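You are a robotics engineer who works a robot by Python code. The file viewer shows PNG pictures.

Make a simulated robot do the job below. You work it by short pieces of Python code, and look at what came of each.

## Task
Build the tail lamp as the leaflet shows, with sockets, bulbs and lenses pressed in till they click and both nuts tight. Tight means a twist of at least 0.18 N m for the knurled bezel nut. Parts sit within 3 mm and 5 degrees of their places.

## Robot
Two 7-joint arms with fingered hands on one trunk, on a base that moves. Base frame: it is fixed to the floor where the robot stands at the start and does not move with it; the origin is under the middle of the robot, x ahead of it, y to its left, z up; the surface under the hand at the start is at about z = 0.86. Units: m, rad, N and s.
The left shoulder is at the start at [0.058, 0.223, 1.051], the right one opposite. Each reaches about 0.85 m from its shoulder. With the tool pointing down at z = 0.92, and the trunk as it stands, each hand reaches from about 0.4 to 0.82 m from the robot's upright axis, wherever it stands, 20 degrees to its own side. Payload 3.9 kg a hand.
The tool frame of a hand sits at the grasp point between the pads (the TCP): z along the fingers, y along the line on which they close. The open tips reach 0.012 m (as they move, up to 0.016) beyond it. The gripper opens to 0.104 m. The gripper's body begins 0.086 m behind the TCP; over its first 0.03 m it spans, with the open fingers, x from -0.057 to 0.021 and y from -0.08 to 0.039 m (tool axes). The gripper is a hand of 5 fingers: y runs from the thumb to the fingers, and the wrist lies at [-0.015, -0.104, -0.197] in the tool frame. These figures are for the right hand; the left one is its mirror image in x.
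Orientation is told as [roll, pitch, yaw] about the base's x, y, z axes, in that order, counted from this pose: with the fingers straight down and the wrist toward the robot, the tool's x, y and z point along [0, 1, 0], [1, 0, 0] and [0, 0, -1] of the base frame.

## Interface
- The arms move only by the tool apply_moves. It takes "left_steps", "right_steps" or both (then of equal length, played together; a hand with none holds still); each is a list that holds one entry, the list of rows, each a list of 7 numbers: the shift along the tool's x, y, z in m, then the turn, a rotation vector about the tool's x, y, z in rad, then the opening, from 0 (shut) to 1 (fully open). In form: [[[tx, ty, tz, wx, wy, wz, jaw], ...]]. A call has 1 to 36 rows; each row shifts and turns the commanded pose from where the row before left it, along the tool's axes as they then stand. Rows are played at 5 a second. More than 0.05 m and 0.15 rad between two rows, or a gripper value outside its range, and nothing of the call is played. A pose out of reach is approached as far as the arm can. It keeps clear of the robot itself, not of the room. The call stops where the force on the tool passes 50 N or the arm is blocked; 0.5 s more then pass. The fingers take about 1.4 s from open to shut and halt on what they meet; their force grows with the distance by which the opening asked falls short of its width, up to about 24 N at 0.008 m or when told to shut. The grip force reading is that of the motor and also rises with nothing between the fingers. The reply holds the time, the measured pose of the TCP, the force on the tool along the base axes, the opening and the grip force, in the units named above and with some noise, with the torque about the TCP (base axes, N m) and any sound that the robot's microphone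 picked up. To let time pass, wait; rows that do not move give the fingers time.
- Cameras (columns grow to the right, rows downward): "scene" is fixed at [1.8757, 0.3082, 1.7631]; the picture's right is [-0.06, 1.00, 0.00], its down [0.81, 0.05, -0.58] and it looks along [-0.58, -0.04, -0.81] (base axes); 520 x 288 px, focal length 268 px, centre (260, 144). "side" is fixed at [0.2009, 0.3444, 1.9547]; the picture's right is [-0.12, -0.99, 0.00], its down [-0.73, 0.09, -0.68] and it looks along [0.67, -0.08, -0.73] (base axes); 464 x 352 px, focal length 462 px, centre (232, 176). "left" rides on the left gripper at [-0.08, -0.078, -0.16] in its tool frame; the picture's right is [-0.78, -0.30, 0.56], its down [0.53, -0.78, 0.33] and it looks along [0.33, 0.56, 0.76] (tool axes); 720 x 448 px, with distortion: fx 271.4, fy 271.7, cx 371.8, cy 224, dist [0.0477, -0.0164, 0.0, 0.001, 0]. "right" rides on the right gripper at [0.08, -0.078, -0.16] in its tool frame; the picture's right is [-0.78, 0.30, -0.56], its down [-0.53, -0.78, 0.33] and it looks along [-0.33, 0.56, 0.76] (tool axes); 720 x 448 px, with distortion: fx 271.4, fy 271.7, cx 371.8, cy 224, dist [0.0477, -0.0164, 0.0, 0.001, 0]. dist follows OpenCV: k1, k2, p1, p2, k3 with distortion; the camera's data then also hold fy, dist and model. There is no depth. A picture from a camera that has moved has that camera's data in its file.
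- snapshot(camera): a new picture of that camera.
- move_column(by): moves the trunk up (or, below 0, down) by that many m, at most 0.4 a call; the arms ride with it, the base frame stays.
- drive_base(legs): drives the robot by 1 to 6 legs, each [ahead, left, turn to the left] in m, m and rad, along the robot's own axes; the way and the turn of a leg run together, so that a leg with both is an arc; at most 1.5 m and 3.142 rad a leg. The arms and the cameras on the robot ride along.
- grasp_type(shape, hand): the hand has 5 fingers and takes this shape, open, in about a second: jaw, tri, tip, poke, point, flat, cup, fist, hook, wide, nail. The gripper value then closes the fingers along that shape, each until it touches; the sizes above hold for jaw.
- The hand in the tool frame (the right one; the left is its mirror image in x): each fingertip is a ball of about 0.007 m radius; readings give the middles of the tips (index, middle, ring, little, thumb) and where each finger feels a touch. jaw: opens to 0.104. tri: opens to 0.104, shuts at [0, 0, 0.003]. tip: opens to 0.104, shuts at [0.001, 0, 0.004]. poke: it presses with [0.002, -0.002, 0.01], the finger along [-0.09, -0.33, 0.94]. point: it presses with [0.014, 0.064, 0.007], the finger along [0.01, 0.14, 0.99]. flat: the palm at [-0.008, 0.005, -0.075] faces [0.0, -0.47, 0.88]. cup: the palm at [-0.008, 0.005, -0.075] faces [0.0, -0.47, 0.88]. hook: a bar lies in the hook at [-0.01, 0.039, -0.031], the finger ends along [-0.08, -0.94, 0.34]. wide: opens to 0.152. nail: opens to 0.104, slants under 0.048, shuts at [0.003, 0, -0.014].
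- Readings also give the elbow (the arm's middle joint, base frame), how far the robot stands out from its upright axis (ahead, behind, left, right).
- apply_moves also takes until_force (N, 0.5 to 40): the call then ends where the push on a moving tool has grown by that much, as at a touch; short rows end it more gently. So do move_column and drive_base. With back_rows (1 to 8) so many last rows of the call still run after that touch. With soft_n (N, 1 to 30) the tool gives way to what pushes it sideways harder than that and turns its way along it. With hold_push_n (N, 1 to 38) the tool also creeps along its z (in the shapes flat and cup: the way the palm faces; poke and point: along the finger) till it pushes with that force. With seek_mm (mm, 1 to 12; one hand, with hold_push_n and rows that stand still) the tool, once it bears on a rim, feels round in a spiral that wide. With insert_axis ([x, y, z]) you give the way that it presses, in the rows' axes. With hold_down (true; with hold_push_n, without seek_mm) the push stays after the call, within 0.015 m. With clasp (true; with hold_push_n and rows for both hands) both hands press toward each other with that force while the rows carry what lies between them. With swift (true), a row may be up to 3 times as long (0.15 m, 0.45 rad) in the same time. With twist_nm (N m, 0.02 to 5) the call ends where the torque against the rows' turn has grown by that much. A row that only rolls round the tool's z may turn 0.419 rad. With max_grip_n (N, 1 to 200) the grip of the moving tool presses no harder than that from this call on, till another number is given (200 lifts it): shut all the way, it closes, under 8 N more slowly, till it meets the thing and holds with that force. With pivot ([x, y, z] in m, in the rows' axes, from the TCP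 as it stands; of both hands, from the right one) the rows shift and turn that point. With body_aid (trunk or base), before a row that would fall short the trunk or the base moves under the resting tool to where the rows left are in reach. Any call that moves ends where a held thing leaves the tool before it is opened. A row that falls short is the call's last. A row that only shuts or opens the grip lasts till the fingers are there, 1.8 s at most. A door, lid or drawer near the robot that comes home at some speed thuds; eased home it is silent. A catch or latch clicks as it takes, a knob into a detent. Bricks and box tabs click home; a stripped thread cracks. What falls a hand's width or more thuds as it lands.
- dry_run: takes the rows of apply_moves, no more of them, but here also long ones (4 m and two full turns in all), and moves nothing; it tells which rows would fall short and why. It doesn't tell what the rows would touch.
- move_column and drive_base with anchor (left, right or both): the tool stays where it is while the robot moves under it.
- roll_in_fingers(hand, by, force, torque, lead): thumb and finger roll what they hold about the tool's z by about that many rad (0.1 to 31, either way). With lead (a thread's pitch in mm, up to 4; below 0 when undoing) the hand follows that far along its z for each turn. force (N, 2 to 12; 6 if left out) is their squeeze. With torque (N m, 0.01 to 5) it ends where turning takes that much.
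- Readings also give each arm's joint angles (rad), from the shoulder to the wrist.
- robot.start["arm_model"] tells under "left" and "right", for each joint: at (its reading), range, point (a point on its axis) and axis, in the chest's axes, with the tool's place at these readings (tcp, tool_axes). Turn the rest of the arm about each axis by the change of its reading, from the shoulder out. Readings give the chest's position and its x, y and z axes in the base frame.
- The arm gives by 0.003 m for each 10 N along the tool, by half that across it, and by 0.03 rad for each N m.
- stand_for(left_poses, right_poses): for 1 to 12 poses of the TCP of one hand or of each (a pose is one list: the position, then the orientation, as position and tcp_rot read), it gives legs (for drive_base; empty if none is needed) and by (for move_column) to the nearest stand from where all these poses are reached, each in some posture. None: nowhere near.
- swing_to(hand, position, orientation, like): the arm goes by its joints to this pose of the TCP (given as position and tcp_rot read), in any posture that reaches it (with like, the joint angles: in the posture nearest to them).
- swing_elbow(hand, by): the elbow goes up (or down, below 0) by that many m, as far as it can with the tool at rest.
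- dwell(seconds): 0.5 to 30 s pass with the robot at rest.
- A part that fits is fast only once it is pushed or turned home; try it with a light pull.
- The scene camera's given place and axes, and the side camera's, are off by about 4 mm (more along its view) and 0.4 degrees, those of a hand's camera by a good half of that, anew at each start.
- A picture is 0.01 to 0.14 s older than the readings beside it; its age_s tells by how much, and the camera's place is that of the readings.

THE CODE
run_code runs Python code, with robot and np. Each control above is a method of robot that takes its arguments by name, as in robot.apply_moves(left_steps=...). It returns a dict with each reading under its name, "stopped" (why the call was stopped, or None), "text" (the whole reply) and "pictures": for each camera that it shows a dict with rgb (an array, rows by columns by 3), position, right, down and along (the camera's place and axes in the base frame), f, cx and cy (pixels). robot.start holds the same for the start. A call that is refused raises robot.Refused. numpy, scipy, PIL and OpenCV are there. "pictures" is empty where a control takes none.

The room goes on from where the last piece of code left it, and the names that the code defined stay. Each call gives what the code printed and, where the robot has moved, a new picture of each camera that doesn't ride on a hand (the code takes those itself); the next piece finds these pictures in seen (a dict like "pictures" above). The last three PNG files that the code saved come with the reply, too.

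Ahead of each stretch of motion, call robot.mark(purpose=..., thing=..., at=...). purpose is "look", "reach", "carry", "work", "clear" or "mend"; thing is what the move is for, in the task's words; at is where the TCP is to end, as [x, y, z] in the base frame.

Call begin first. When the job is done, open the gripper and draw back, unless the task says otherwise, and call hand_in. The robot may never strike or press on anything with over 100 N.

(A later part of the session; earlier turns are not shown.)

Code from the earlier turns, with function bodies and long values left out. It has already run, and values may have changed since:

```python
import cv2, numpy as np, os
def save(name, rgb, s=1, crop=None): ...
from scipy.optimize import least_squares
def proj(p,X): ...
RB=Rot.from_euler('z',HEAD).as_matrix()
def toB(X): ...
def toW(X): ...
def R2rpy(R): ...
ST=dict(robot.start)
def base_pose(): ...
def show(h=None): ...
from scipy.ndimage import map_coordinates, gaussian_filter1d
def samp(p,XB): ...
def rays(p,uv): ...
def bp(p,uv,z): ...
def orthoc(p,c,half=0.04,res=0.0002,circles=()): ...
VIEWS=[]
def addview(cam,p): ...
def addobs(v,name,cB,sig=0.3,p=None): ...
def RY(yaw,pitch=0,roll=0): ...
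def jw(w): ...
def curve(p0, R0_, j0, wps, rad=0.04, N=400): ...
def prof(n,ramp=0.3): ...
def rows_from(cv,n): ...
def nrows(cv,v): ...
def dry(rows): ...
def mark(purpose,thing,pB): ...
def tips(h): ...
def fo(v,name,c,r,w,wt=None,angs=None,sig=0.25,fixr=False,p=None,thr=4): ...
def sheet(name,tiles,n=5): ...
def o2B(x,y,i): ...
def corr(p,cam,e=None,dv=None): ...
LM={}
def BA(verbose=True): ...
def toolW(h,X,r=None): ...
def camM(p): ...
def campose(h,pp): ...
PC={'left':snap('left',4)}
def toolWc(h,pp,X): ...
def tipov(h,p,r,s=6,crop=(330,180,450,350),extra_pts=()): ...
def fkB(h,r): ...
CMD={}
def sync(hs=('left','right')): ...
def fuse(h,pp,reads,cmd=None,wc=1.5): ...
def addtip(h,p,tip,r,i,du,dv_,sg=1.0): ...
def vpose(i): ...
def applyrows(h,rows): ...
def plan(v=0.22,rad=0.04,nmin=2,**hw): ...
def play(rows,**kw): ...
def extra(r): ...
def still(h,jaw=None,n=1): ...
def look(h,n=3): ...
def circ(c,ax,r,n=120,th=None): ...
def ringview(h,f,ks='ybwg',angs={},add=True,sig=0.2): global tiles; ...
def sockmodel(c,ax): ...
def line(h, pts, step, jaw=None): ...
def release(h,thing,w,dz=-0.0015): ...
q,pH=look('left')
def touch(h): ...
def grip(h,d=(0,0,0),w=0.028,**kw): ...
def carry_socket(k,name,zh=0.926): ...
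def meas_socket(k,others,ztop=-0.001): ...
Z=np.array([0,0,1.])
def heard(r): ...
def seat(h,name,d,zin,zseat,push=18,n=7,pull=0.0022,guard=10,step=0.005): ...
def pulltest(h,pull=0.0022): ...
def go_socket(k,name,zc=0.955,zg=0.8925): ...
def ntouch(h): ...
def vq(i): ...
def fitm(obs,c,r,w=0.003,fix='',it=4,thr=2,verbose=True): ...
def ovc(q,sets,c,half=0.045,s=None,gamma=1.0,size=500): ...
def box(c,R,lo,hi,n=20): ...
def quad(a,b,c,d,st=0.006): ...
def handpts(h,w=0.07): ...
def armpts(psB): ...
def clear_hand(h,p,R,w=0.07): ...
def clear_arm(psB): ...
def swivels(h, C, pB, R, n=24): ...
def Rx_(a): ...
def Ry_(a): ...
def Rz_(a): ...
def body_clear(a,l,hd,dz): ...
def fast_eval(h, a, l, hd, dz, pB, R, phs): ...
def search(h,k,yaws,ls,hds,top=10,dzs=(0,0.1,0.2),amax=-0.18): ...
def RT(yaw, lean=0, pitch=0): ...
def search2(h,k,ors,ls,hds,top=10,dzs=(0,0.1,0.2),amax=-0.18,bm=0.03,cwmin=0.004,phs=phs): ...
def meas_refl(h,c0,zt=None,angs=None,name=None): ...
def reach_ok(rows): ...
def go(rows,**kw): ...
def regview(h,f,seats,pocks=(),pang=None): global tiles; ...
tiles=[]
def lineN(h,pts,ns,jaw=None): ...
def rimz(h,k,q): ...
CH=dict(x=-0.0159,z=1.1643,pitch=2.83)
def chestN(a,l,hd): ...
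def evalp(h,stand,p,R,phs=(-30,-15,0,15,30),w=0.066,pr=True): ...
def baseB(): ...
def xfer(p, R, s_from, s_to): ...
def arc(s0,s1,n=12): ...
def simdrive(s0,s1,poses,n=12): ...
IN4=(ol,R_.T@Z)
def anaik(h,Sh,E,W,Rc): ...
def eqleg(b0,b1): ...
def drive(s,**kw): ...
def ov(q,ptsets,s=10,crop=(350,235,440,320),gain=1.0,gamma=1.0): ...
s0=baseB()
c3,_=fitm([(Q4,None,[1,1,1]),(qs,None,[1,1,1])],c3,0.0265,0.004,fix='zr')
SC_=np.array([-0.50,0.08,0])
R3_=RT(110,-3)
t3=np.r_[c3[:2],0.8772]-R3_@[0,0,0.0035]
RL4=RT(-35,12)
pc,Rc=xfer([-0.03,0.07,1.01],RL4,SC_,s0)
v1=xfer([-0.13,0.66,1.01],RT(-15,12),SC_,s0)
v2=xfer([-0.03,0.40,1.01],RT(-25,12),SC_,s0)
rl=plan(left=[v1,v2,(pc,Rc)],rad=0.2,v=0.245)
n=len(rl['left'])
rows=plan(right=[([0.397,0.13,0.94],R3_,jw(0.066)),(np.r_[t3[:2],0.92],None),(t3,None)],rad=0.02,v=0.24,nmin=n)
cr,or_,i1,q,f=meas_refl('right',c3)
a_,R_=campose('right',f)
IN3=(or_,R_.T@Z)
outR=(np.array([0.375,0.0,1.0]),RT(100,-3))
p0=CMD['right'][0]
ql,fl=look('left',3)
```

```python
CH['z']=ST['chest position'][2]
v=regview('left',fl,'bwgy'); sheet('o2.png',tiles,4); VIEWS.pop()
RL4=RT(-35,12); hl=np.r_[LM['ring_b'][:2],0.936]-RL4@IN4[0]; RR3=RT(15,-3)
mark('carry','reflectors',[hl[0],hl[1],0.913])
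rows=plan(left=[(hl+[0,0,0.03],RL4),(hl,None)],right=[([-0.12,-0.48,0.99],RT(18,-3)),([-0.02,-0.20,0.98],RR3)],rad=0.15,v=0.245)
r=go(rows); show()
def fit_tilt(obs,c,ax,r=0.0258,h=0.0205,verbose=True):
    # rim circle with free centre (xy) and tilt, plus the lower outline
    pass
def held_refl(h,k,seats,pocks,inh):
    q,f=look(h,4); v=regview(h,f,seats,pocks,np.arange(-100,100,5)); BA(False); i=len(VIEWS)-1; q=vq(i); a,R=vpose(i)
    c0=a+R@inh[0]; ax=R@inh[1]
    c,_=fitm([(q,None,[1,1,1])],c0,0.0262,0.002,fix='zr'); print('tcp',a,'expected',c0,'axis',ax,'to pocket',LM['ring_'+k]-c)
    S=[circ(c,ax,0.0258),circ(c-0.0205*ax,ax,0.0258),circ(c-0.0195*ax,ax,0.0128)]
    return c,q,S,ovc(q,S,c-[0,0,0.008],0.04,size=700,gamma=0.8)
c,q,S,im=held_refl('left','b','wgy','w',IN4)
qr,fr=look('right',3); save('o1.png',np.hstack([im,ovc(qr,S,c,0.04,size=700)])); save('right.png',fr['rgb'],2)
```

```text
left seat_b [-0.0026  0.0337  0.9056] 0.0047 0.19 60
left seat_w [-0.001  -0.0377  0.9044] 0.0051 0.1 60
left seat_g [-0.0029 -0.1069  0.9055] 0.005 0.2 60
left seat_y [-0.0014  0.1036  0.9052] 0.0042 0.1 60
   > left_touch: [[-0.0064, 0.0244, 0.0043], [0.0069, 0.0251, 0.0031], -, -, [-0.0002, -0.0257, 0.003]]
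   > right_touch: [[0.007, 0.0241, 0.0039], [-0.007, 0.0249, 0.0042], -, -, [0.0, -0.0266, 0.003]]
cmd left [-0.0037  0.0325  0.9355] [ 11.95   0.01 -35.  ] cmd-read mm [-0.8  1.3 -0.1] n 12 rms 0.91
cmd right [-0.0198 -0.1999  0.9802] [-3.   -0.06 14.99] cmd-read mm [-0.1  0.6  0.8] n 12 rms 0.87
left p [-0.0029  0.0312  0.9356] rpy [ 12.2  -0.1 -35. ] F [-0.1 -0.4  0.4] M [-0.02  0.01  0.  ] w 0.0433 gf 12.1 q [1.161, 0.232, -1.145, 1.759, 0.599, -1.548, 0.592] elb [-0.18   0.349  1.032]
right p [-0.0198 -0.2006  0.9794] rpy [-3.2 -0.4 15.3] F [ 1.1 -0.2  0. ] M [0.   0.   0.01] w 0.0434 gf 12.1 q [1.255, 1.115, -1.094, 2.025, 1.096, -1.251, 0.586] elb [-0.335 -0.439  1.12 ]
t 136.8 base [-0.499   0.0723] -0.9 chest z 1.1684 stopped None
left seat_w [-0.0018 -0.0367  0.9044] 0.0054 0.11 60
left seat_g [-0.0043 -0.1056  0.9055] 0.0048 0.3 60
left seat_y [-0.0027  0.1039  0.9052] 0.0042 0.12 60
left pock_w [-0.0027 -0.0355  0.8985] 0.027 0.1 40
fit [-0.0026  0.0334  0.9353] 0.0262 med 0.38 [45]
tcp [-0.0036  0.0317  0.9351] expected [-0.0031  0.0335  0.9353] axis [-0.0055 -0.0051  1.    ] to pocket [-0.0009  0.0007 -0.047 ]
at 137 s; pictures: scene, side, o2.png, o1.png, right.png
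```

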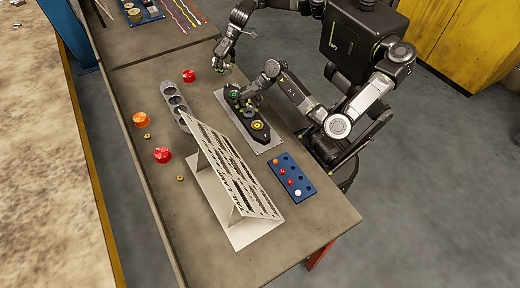

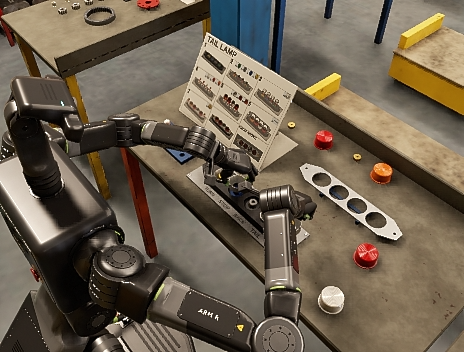

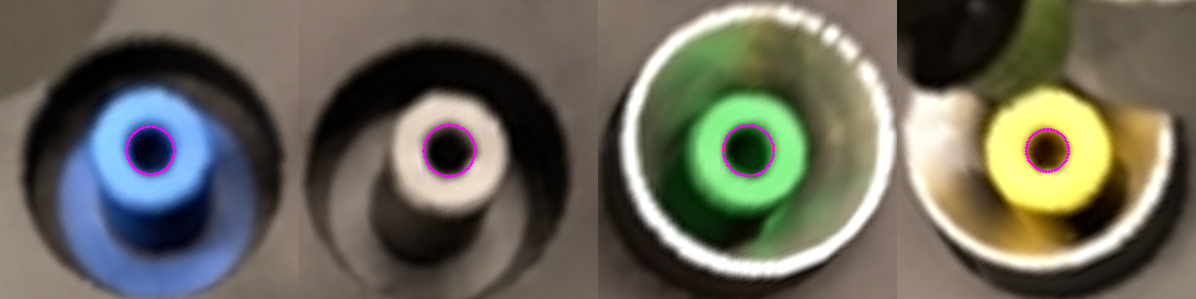

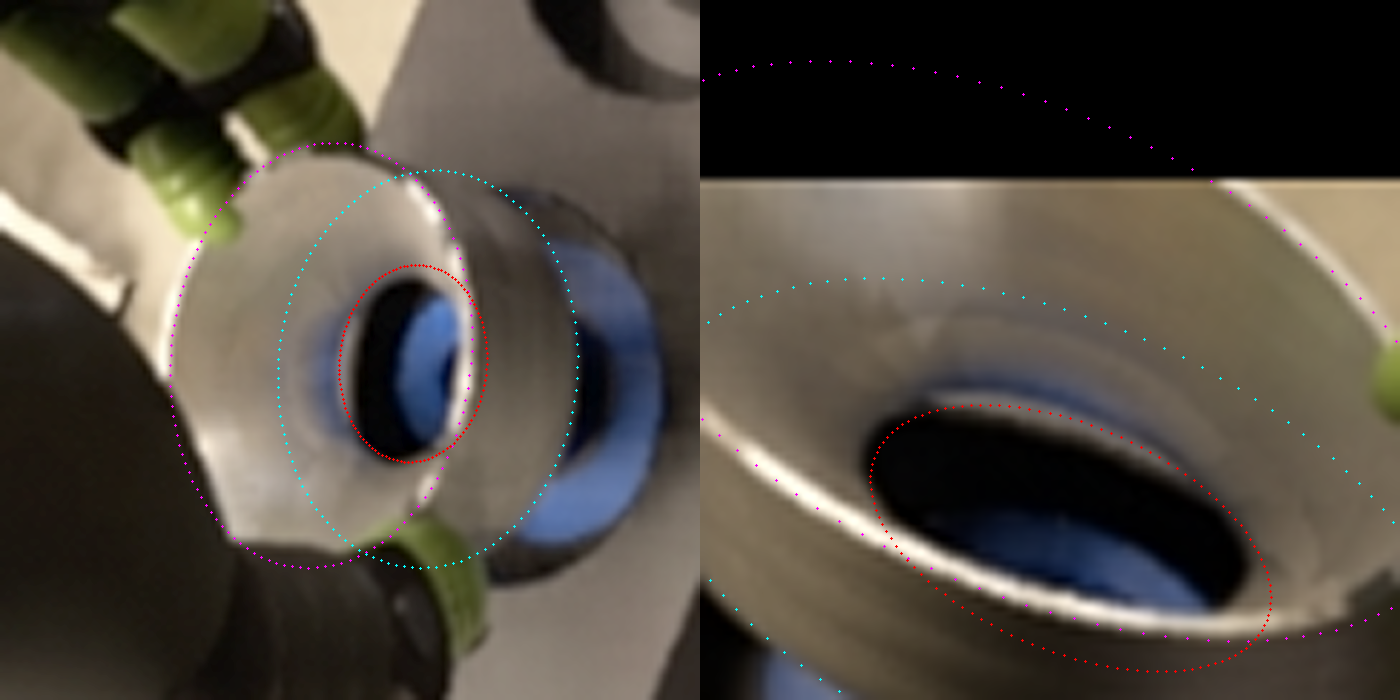

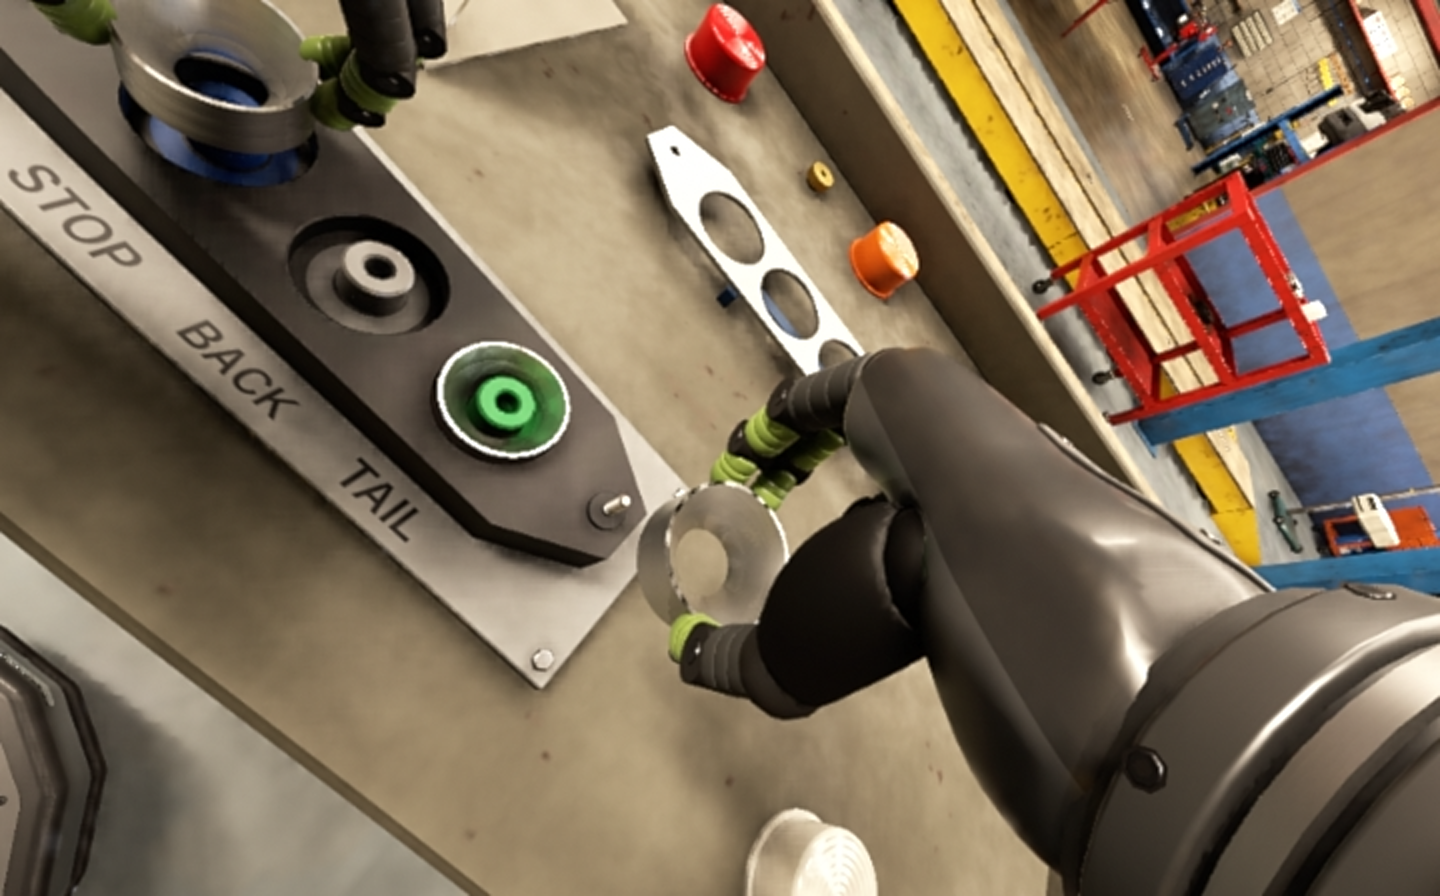

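```python
xl=CMD['left'][0][:2]+[-0.0006,0.0007]
r=play({'left':lineN('left',[np.r_[xl,0.932],np.r_[xl,0.914]],[1,6])},until_force=4); show('left')
assert CMD['left'][0][2]<0.917
mark('clear','reflector',CMD['left'][0]+[0,0,0.05])
r=play({'left':still('left',jw(0.060))}); show('left')
ql,fl=look('left',3); qr,fr=look('right',3)
vl=regview('left',fl,'bwg','w',np.arange(-100,100,5)); vr=regview('right',fr,'wg','w',np.arange(-100,100,5)); BA(False)
save('o1.png',np.hstack([rimz('left','b',vq(len(VIEWS)-2)),rimz('right','b',vq(len(VIEWS)-1))]))
```

```text
> left_touch: [[-0.0077, 0.0243, 0.0043], [0.0079, 0.0248, 0.0033], -, -, [0.0004, -0.0257, 0.0031]]
   > right_touch: [[0.0074, 0.024, 0.0041], [-0.0065, 0.0249, 0.0048], -, -, [0.0, -0.0263, 0.0029]]
cmd left [-0.0045  0.0333  0.9145] [ 11.98   0.03 -35.  ] cmd-read mm [-0.8  0.5 -1.3] n 12 rms 0.9
left p [-0.0037  0.0328  0.9158] rpy [ 12.2  -0.2 -35. ] F [ 0.1 -1.4  1.4] M [-0.05 -0.02 -0.02] w 0.0428 gf 12.0 q [1.124, 0.243, -1.164, 1.758, 0.565, -1.511, 0.595] elb [-0.187  0.352  1.021]
t 138.5 base [-0.499   0.0723] -0.9 chest z 1.1684 stopped None
   > left_mean force: [-0.22, -0.43, 0.56]
   > right_mean force: [0.09, -0.1, -0.14]
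   > right_touch: [[0.0069, 0.0238, 0.0041], [-0.0068, 0.0252, 0.0045], -, -, [-0.0002, -0.0257, 0.0032]]
cmd left [-0.0043  0.0332  0.9144] [ 11.98  -0.   -35.  ] cmd-read mm [-0.3 -0.8  0. ] n 12 rms 0.86
left p [-0.004   0.034   0.9144] rpy [ 12.2  -0.1 -35. ] F [-0.8 -0.5  0. ] M [-0.01  0.03 -0.01] w 0.0607 gf 0.1 q [1.122, 0.241, -1.166, 1.754, 0.564, -1.511, 0.595] elb [-0.187  0.352  1.021]
t 140.1 base [-0.4989  0.0724] -0.9 chest z 1.1684 stopped None
left seat_b [-0.0039  0.0344  0.9058] 0.0046 0.12 60
left seat_w [-0.002  -0.0366  0.9049] 0.0054 0.19 60
left seat_g [ 0.0132 -0.1186  0.885 ] 0.0051 0.21 60
left pock_w [-0.0028 -0.0356  0.8989] 0.027 0.19 40
right seat_w [-0.0023 -0.0368  0.9049] 0.0054 0.2 60
right seat_g [ 0.0089 -0.1193  0.885 ] 0.0042 0.54 55
right pock_w [-0.003  -0.0358  0.8989] 0.027 0.11 40
left b rim offset at z=906,908,910,912: [[2.9, 1.4], [1.4, 0.8], [-0.3, 0.2], [-2.1, -0.4]]
right b rim offset at z=906,908,910,912: [[1.1, 3.7], [0.1, 2.1], [-1.0, 0.6], [-2.0, -0.9]]
at 140 s; pictures: scene, side, o1.png
```

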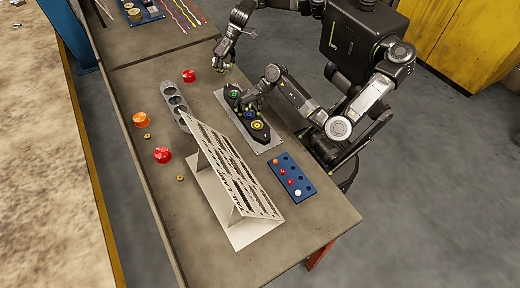

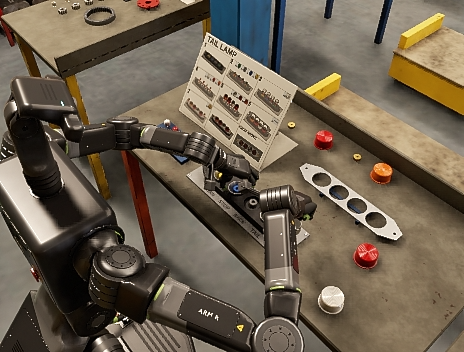

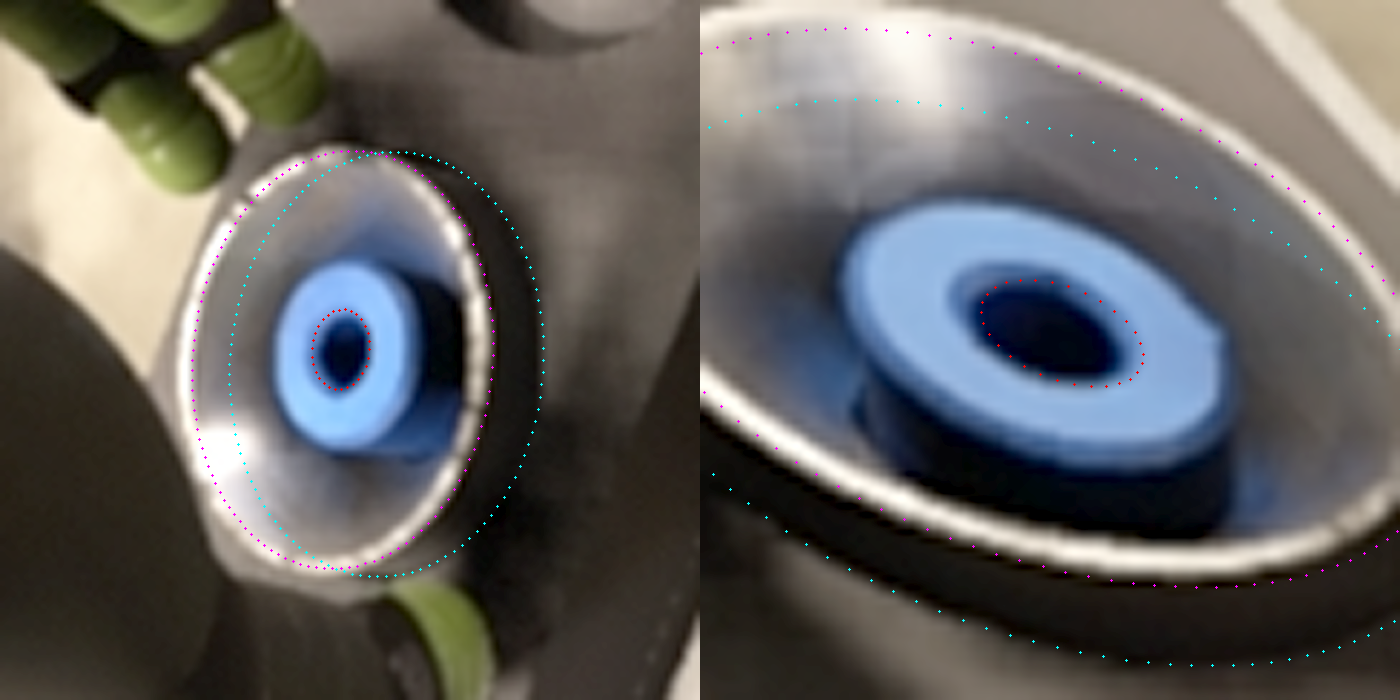

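```python
for v in VIEWS: v['obs'].pop('seat_g',None)
LM['seat_g']=np.r_[LM['ring_g'][:2],0.9055]; tiles=[]
for i in (13,len(VIEWS)-3,len(VIEWS)-2,len(VIEWS)-1): fo(VIEWS[i],'seat_g',LM['seat_g'],0.005,0.002,[-1,-1,-1],p=vq(i),sig=0.3,thr=1)
BA(False); print({k:LM[k].round(4).tolist() for k in LM if k[:4] in('seat','ring','pock')})
def ell_sil(q,c,r,hz,n=60,ax=(0,0,1)):
    # outline of an upright ellipsoid (radius r, half height hz) as 3D points
    ax=np.array(ax,float); ax/=np.linalg.norm(ax); A=np.eye(3)*r+(hz-r)*np.outer(ax,ax)
    o=np.linalg.solve(A,toB(q['position'])-c); d=np.linalg.norm(o); u=o/d
    e1=np.cross(u,[0,0,1]); e1/=np.linalg.norm(e1); e2=np.cross(u,e1); th=np.linspace(0,2*np.pi,n,endpoint=False)[:,None]
    return c+(u/d+np.sqrt(1-1/d**2)*(np.cos(th)*e1+np.sin(th)*e2))@A
def sil_edges(q,c,r,hz,wt,w=3.0,ax=(0,0,1),thr=1.5):
    uv=proj(q,toW(ell_sil(q,c,r,hz,ax=ax))); m=uv.mean(0); n=uv-m; n/=np.linalg.norm(n,axis=1,keepdims=True)
    t=np.arange(-w,w+1e-6,0.1); Pp=uv[:,None]+t[None,:,None]*n[:,None]-0.5; img=q['rgb'].astype(np.float32)@np.array(wt,np.float32)
    S=map_coordinates(img,[Pp[...,1],Pp[...,0]],order=1,mode='nearest'); G=-gaussian_filter1d(S,5,axis=1,order=1,mode='nearest')*10
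    k=G.argmax(1); ok=(k>1)&(k<len(t)-2)&(G.max(1)>thr); return (Pp[np.arange(len(k)),k]+0.5)[ok]
def sil_res(q,uv,c,r,hz,ax=(0,0,1)):
    ax=np.array(ax,float); ax/=np.linalg.norm(ax); Ai=np.eye(3)/r+(1/hz-1/r)*np.outer(ax,ax)
    o=Ai@(toB(q['position'])-c); d=(rays(q,uv)@RB)@Ai; d/=np.linalg.norm(d,axis=1,keepdims=True)
    return (np.linalg.norm(np.cross(o,d),axis=1)-1)*r*1000
def fit_ell(qs_,c,r,hz,wt,fix='',it=4,verbose=True,ax=(0,0,1),w=4):
    c=np.array(c,float)
    for i in range(it):
        U=[(q,sil_edges(q,c,r,hz,wt,w,ax)) for q in qs_]
        un=lambda v:(np.r_[v[:2],c[2] if 'z' in fix else v[2]],r if 'r' in fix else v[3],hz if 'r' in fix else v[4])
        s=least_squares(lambda v:np.concatenate([sil_res(q,uv,*un(v),ax) for q,uv in U if len(uv)]+[(v[2:]-[c[2],r,hz])*10]),[*c,r,hz],loss='cauchy',f_scale=0.3,x_scale=0.001)
        c,r,hz=un(s.x); w=max(2,w*0.6)
    if verbose: print('ell',c,round(r,4),round(hz,4),'med',round(float(np.median(np.abs(s.fun))),2),[len(u) for q,u in U])
    return c,r,hz
qH=corr(pH,'left'); BW={'o':[1,0,-1],'r':[1,-0.5,-0.5],'w':[1,0.3,-0.6]}
BULB={}
BULB['o'],rb,hb=fit_ell([vq(1),vq(2),vq(6),qH],[0.022,0.2835,0.893],0.0105,0.012,BW['o'])
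BULB['r1'],_,_=fit_ell([vq(1),vq(2),qH],[0.022,0.334,0.893],0.0105,0.012,BW['r'])
BULB['r2'],_,_=fit_ell([vq(1),qH],[0.0228,0.3845,BULB['o'][2]],rb,hb,BW['r'],fix='zr')
BULB['w'],_,_=fit_ell([vq(1)],[0.0232,0.435,BULB['o'][2]],rb,hb,[1,1,1],fix='zr')
im=[ovc(q,[ell_sil(q,BULB[k],rb,hb),circ(np.r_[BULB[k][:2],0.877],Z,0.005,30)],BULB[k],0.025,size=450) for k,q in [('o',qH),('o',vq(6)),('r1',qH),('r1',vq(2)),('o',vq(1)),('w',vq(1)),('r2',qH),('w',vq(5))]]
sheet('o1.png',im,4)
q=qH; print('tray hole'); 
for z in (0.875,0.877,0.879): print(z,fitm([(qH,None,[-1,-1,-1])],np.r_[LM['sock_y'][:2],z],0.009,0.003,fix='z',verbose=False),LM['sock_y'])
save('o2.png',PC['left']['rgb'],12,(70,120,150,210))
```

```text
right seat_g [-0.0046 -0.1072  0.9055] 0.0051 0.2 60
left seat_g [-0.005  -0.1066  0.9055] 0.0048 0.29 60
left seat_g [-0.0056 -0.1057  0.9055] 0.0047 0.4 60
right seat_g [-0.0038 -0.1067  0.9055] 0.0054 0.1 60
{'ring_b': [-0.0038, 0.034, 0.8889], 'ring_g': [-0.0046, -0.106, 0.8889], 'ring_w': [-0.0042, -0.036, 0.8889], 'ring_y': [-0.0034, 0.104, 0.8889], 'seat_y': [-0.0024, 0.104, 0.905], 'seat_b': [-0.0033, 0.0335, 0.9059], 'seat_w': [-0.0035, -0.0371, 0.9057], 'pock_b': [-0.0034, 0.034, 0.8997], 'pock_w': [-0.0039, -0.0359, 0.8996], 'pock_g': [-0.0045, -0.1059, 0.8995], 'seat_g': [-0.0041, -0.1068, 0.9047], 'pock_y': [-0.0031, 0.1041, 0.899]}
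ell [0.022  0.284  0.8923] 0.0104 0.0119 med 0.26 [60, 60, 60, 60]
ell [0.0226 0.3344 0.8922] 0.0103 0.0115 med 0.2 [60, 60, 60]
ell [0.0228 0.3844 0.8923] 0.0104 0.0119 med 0.37 [60, 45]
ell [0.0236 0.4358 0.8923] 0.0104 0.0119 med 0.59 [60]
tray hole
0.875 (array([-0.025 ,  0.3333,  0.875 ]), np.float64(0.008776172240005068)) [-0.026   0.3347  0.8931]
0.877 (array([-0.0263,  0.3344,  0.877 ]), np.float64(0.00868177009752197)) [-0.026   0.3347  0.8931]
0.879 (array([-0.0276,  0.3354,  0.879 ]), np.float64(0.008584932841224321)) [-0.026   0.3347  0.8931]
at 140 s; pictures: o1.png, o2.png
```

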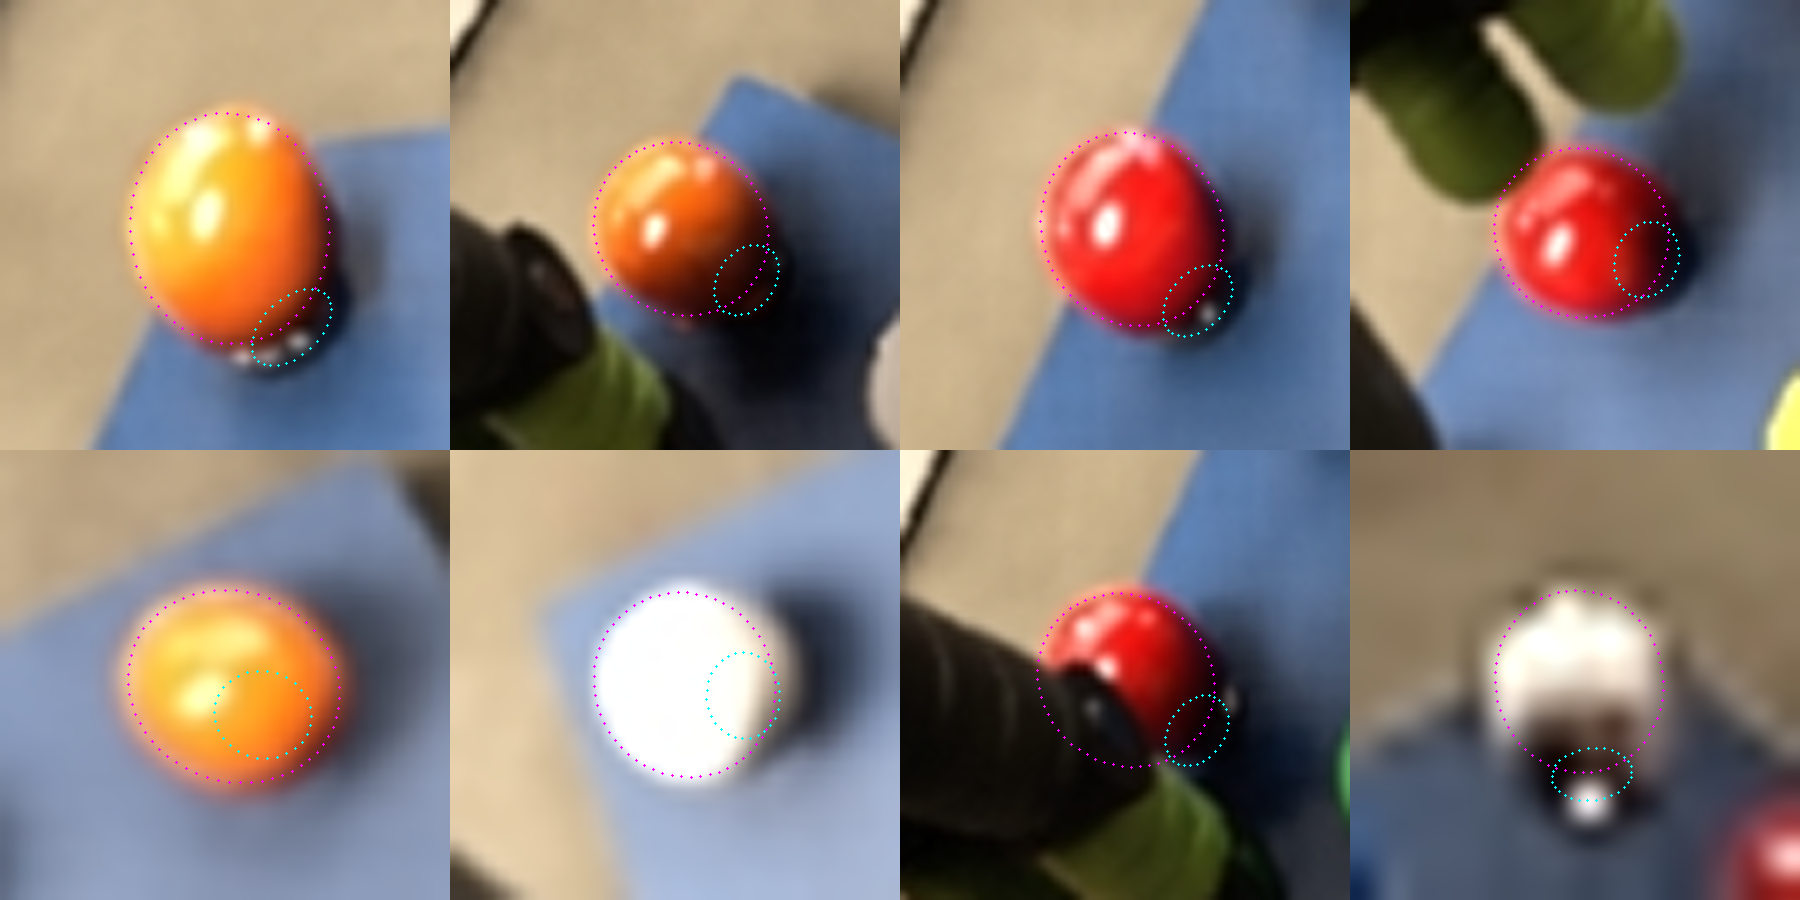

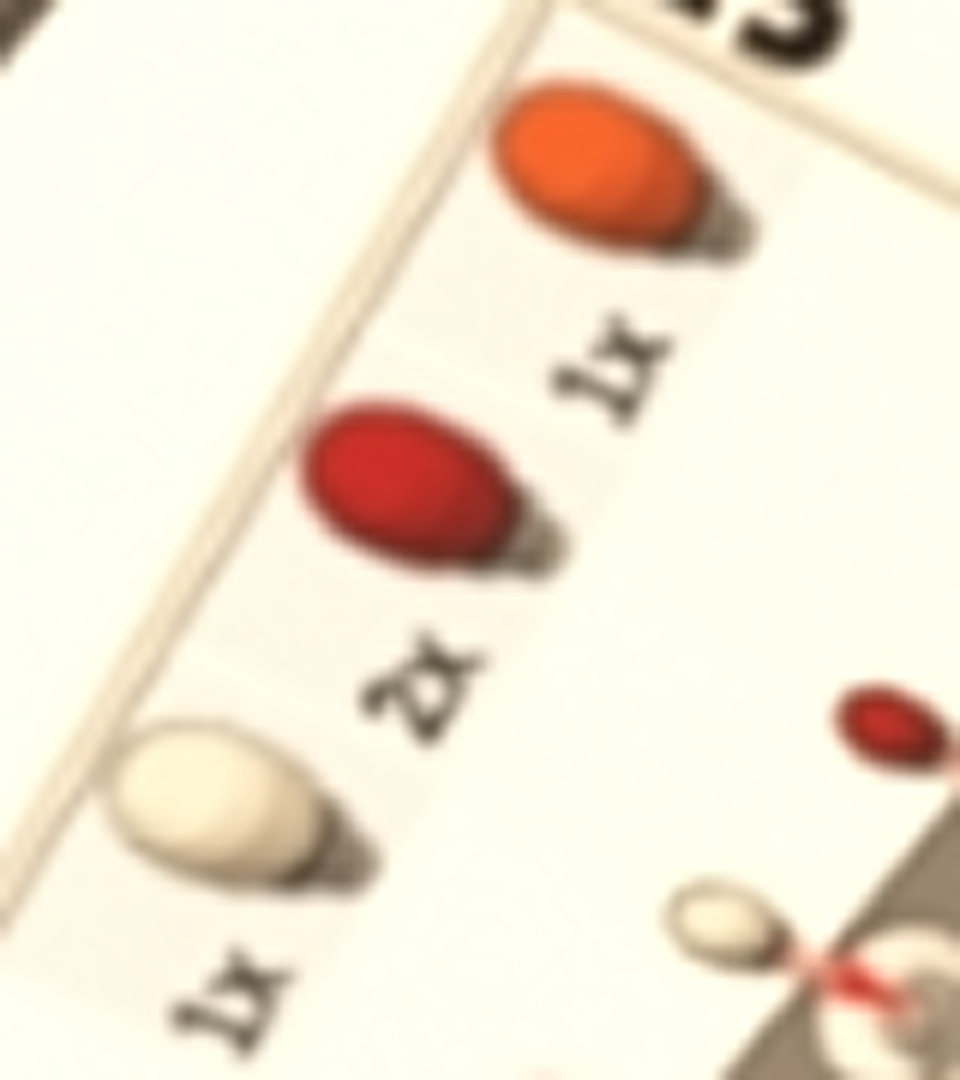

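```python
Rb=RY(-30); BOFF=np.array([0,0.0012,0.0027])
def bulb_tcp(k): return np.r_[BULB[k][:2],0.8918]-Rb@BOFF
tb=bulb_tcp('o'); pl=CMD['left'][0]
hr=np.r_[LM['ring_w'][:2],0.936]-RR3@IN3[0]
mark('carry','reflector',[hr[0],hr[1],0.912])
rows=plan(left=[(np.r_[pl[:2],0.96],None,jw(0.06)),(np.r_[tb[:2],0.96],Rb,jw(0.034)),(tb,None)],right=[(np.r_[hr[:2],0.975],RR3),(hr,None)],rad=0.035,v=0.22)
r=go(rows); show()
c,q,S,im=held_refl('right','w','bgy','',IN3)
ql,fl=look('left',3); a,R=campose('left',fl); cb,_,_=fit_ell([ql],BULB['o'],0.0104,0.0119,BW['o'],fix='zr'); print('bulb in tool',(cb-a)@R)
save('o1.png',np.hstack([im,ovc(ql,[ell_sil(ql,cb,0.0104,0.0119)],cb,0.04,size=700)]))
```

```text
> right_touch: [[0.0072, 0.0241, 0.0045], [-0.0077, 0.024, 0.0044], -, -, [0.0012, -0.0251, 0.0031]]
cmd left [0.0211 0.2845 0.8945] [ -0.01   0.01 -30.03] cmd-read mm [-0.8 -2.3  0.5] n 12 rms 0.94
cmd right [-0.004  -0.0348  0.9357] [-2.99 -0.   15.  ] cmd-read mm [-1.4 -0.8 -0.8] n 12 rms 0.79
left p [0.0219 0.2868 0.894 ] rpy [  0.1  -0.2 -30.2] F [-0.  -0.2  0.7] M [ 0.02 -0.02  0.01] w 0.0318 gf 0.0 q [0.881, 0.873, -0.815, 1.808, 1.028, -1.169, 0.213] elb [-0.297  0.536  1.03 ]
right p [-0.0026 -0.034   0.9365] rpy [-3.1 -0.2 15.2] F [ 0.3 -1.  -0.2] M [ 0.04 -0.05  0.  ] w 0.0434 gf 11.9 q [1.257, 0.648, -1.239, 1.944, 0.794, -1.414, 0.913] elb [-0.229 -0.339  1.078]
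t 143.5 base [-0.499   0.0723] -0.9 chest z 1.1679 stopped None
right seat_b [-0.0038  0.0338  0.9059] 0.0055 0.2 60
right seat_g [-0.0046 -0.1048  0.9047] 0.0055 0.4 40
right seat_y [-0.0034  0.1037  0.905 ] 0.0047 0.1 60
fit [-0.0027 -0.0354  0.937 ] 0.0262 med 0.39 [50]
tcp [-0.0037 -0.0345  0.9369] expected [-0.004  -0.0356  0.937 ] axis [-0.008   0.0048  1.    ] to pocket [-0.0013 -0.0005 -0.0485]
ell [0.021  0.2833 0.8923] 0.0104 0.0119 med 0.2 [60]
bulb in tool [-0.0021  0.0008  0.0019]
at 144 s; pictures: scene, side, o1.png
```

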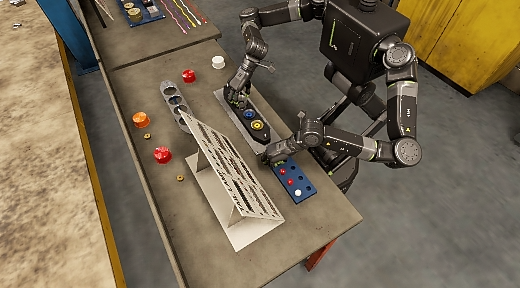

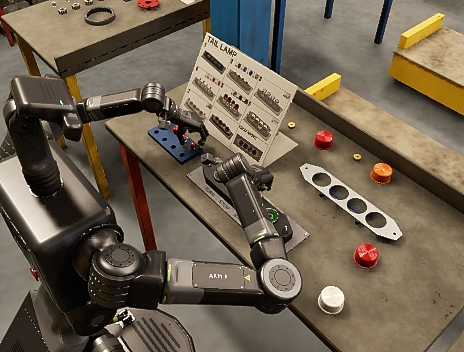

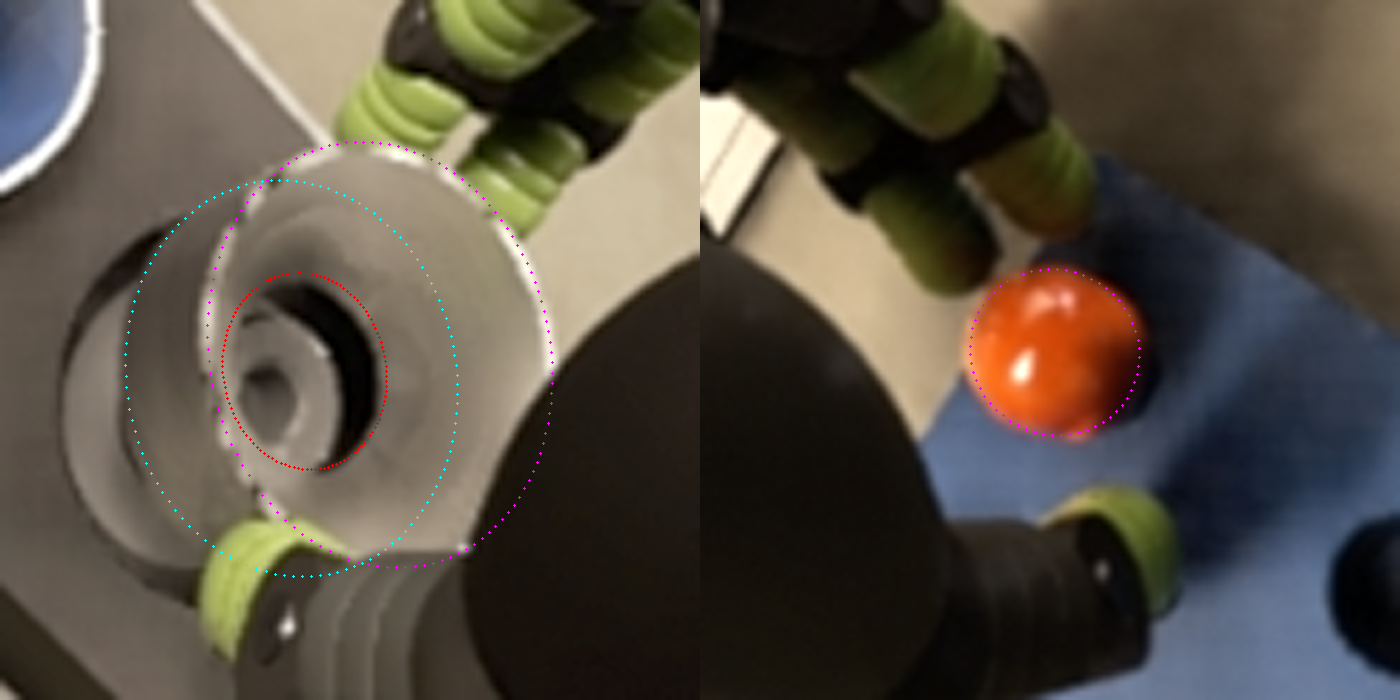

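```python
xr=CMD['right'][0][:2]+[-0.0006,-0.0010]
r=play({'right':lineN('right',[np.r_[xr,0.932],np.r_[xr,0.9125]],[1,6])},until_force=4); show('right')
assert CMD['right'][0][2]<0.916
mark('clear','reflector',CMD['right'][0]+[0,0,0.05])
r=play({'right':still('right',jw(0.060))}); show('right')
qr,fr=look('right',3); vr=regview('right',fr,'bwy',''); BA(False)
save('o1.png',np.hstack([rimz('right','w',vq(len(VIEWS)-1)),rimz('right','b',vq(len(VIEWS)-1))]))
```

```text
> right_touch: [[0.0067, 0.025, 0.0041], [-0.007, 0.0246, 0.0041], -, -, [0.0001, -0.0249, 0.0024]]
cmd right [-0.0047 -0.0355  0.9128] [-3.02  0.01 14.98] cmd-read mm [ 0.2 -0.9  0.1] n 12 rms 0.89
right p [-0.0049 -0.0346  0.9127] rpy [-3.  -0.2 15.3] F [1.7 1.3 0.5] M [-0.   -0.02  0.03] w 0.0438 gf 11.7 q [1.21, 0.656, -1.258, 1.943, 0.745, -1.375, 0.92] elb [-0.235 -0.341  1.067]
t 145.4 base [-0.4989  0.0724] -0.9 chest z 1.1679 stopped None
   > left_mean force: [-0.13, 0.0, 0.05]
   > right_mean force: [0.35, 0.12, 0.35]
cmd right [-0.0044 -0.0354  0.913 ] [-2.98  0.03 15.  ] cmd-read mm [0.  1.4 1.1] n 12 rms 0.91
right p [-0.0044 -0.0368  0.9119] rpy [-3.1 -0.2 15.3] F [ 0.  -0.1 -0.2] M [-0.01 -0.04 -0.04] w 0.061 gf 0.1 q [1.21, 0.656, -1.258, 1.941, 0.745, -1.375, 0.918] elb [-0.235 -0.34   1.067]
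t 147.0 base [-0.499   0.0723] -0.9 chest z 1.1679 stopped None
right seat_b [-0.0038  0.0339  0.9057] 0.0049 0.13 60
right seat_w [-0.0032 -0.0372  0.9052] 0.0047 0.1 60
right seat_y [-0.0025  0.1043  0.9048] 0.0047 0.09 60
right w rim offset at z=906,908,910,912: [[3.2, -2.0], [1.7, -1.5], [0.3, -0.9], [-0.9, -0.2]]
right b rim offset at z=906,908,910,912: [[2.4, 0.4], [1.2, 0.3], [-0.0, 0.2], [-1.3, 0.1]]
at 147 s; pictures: scene, side, o1.png
```

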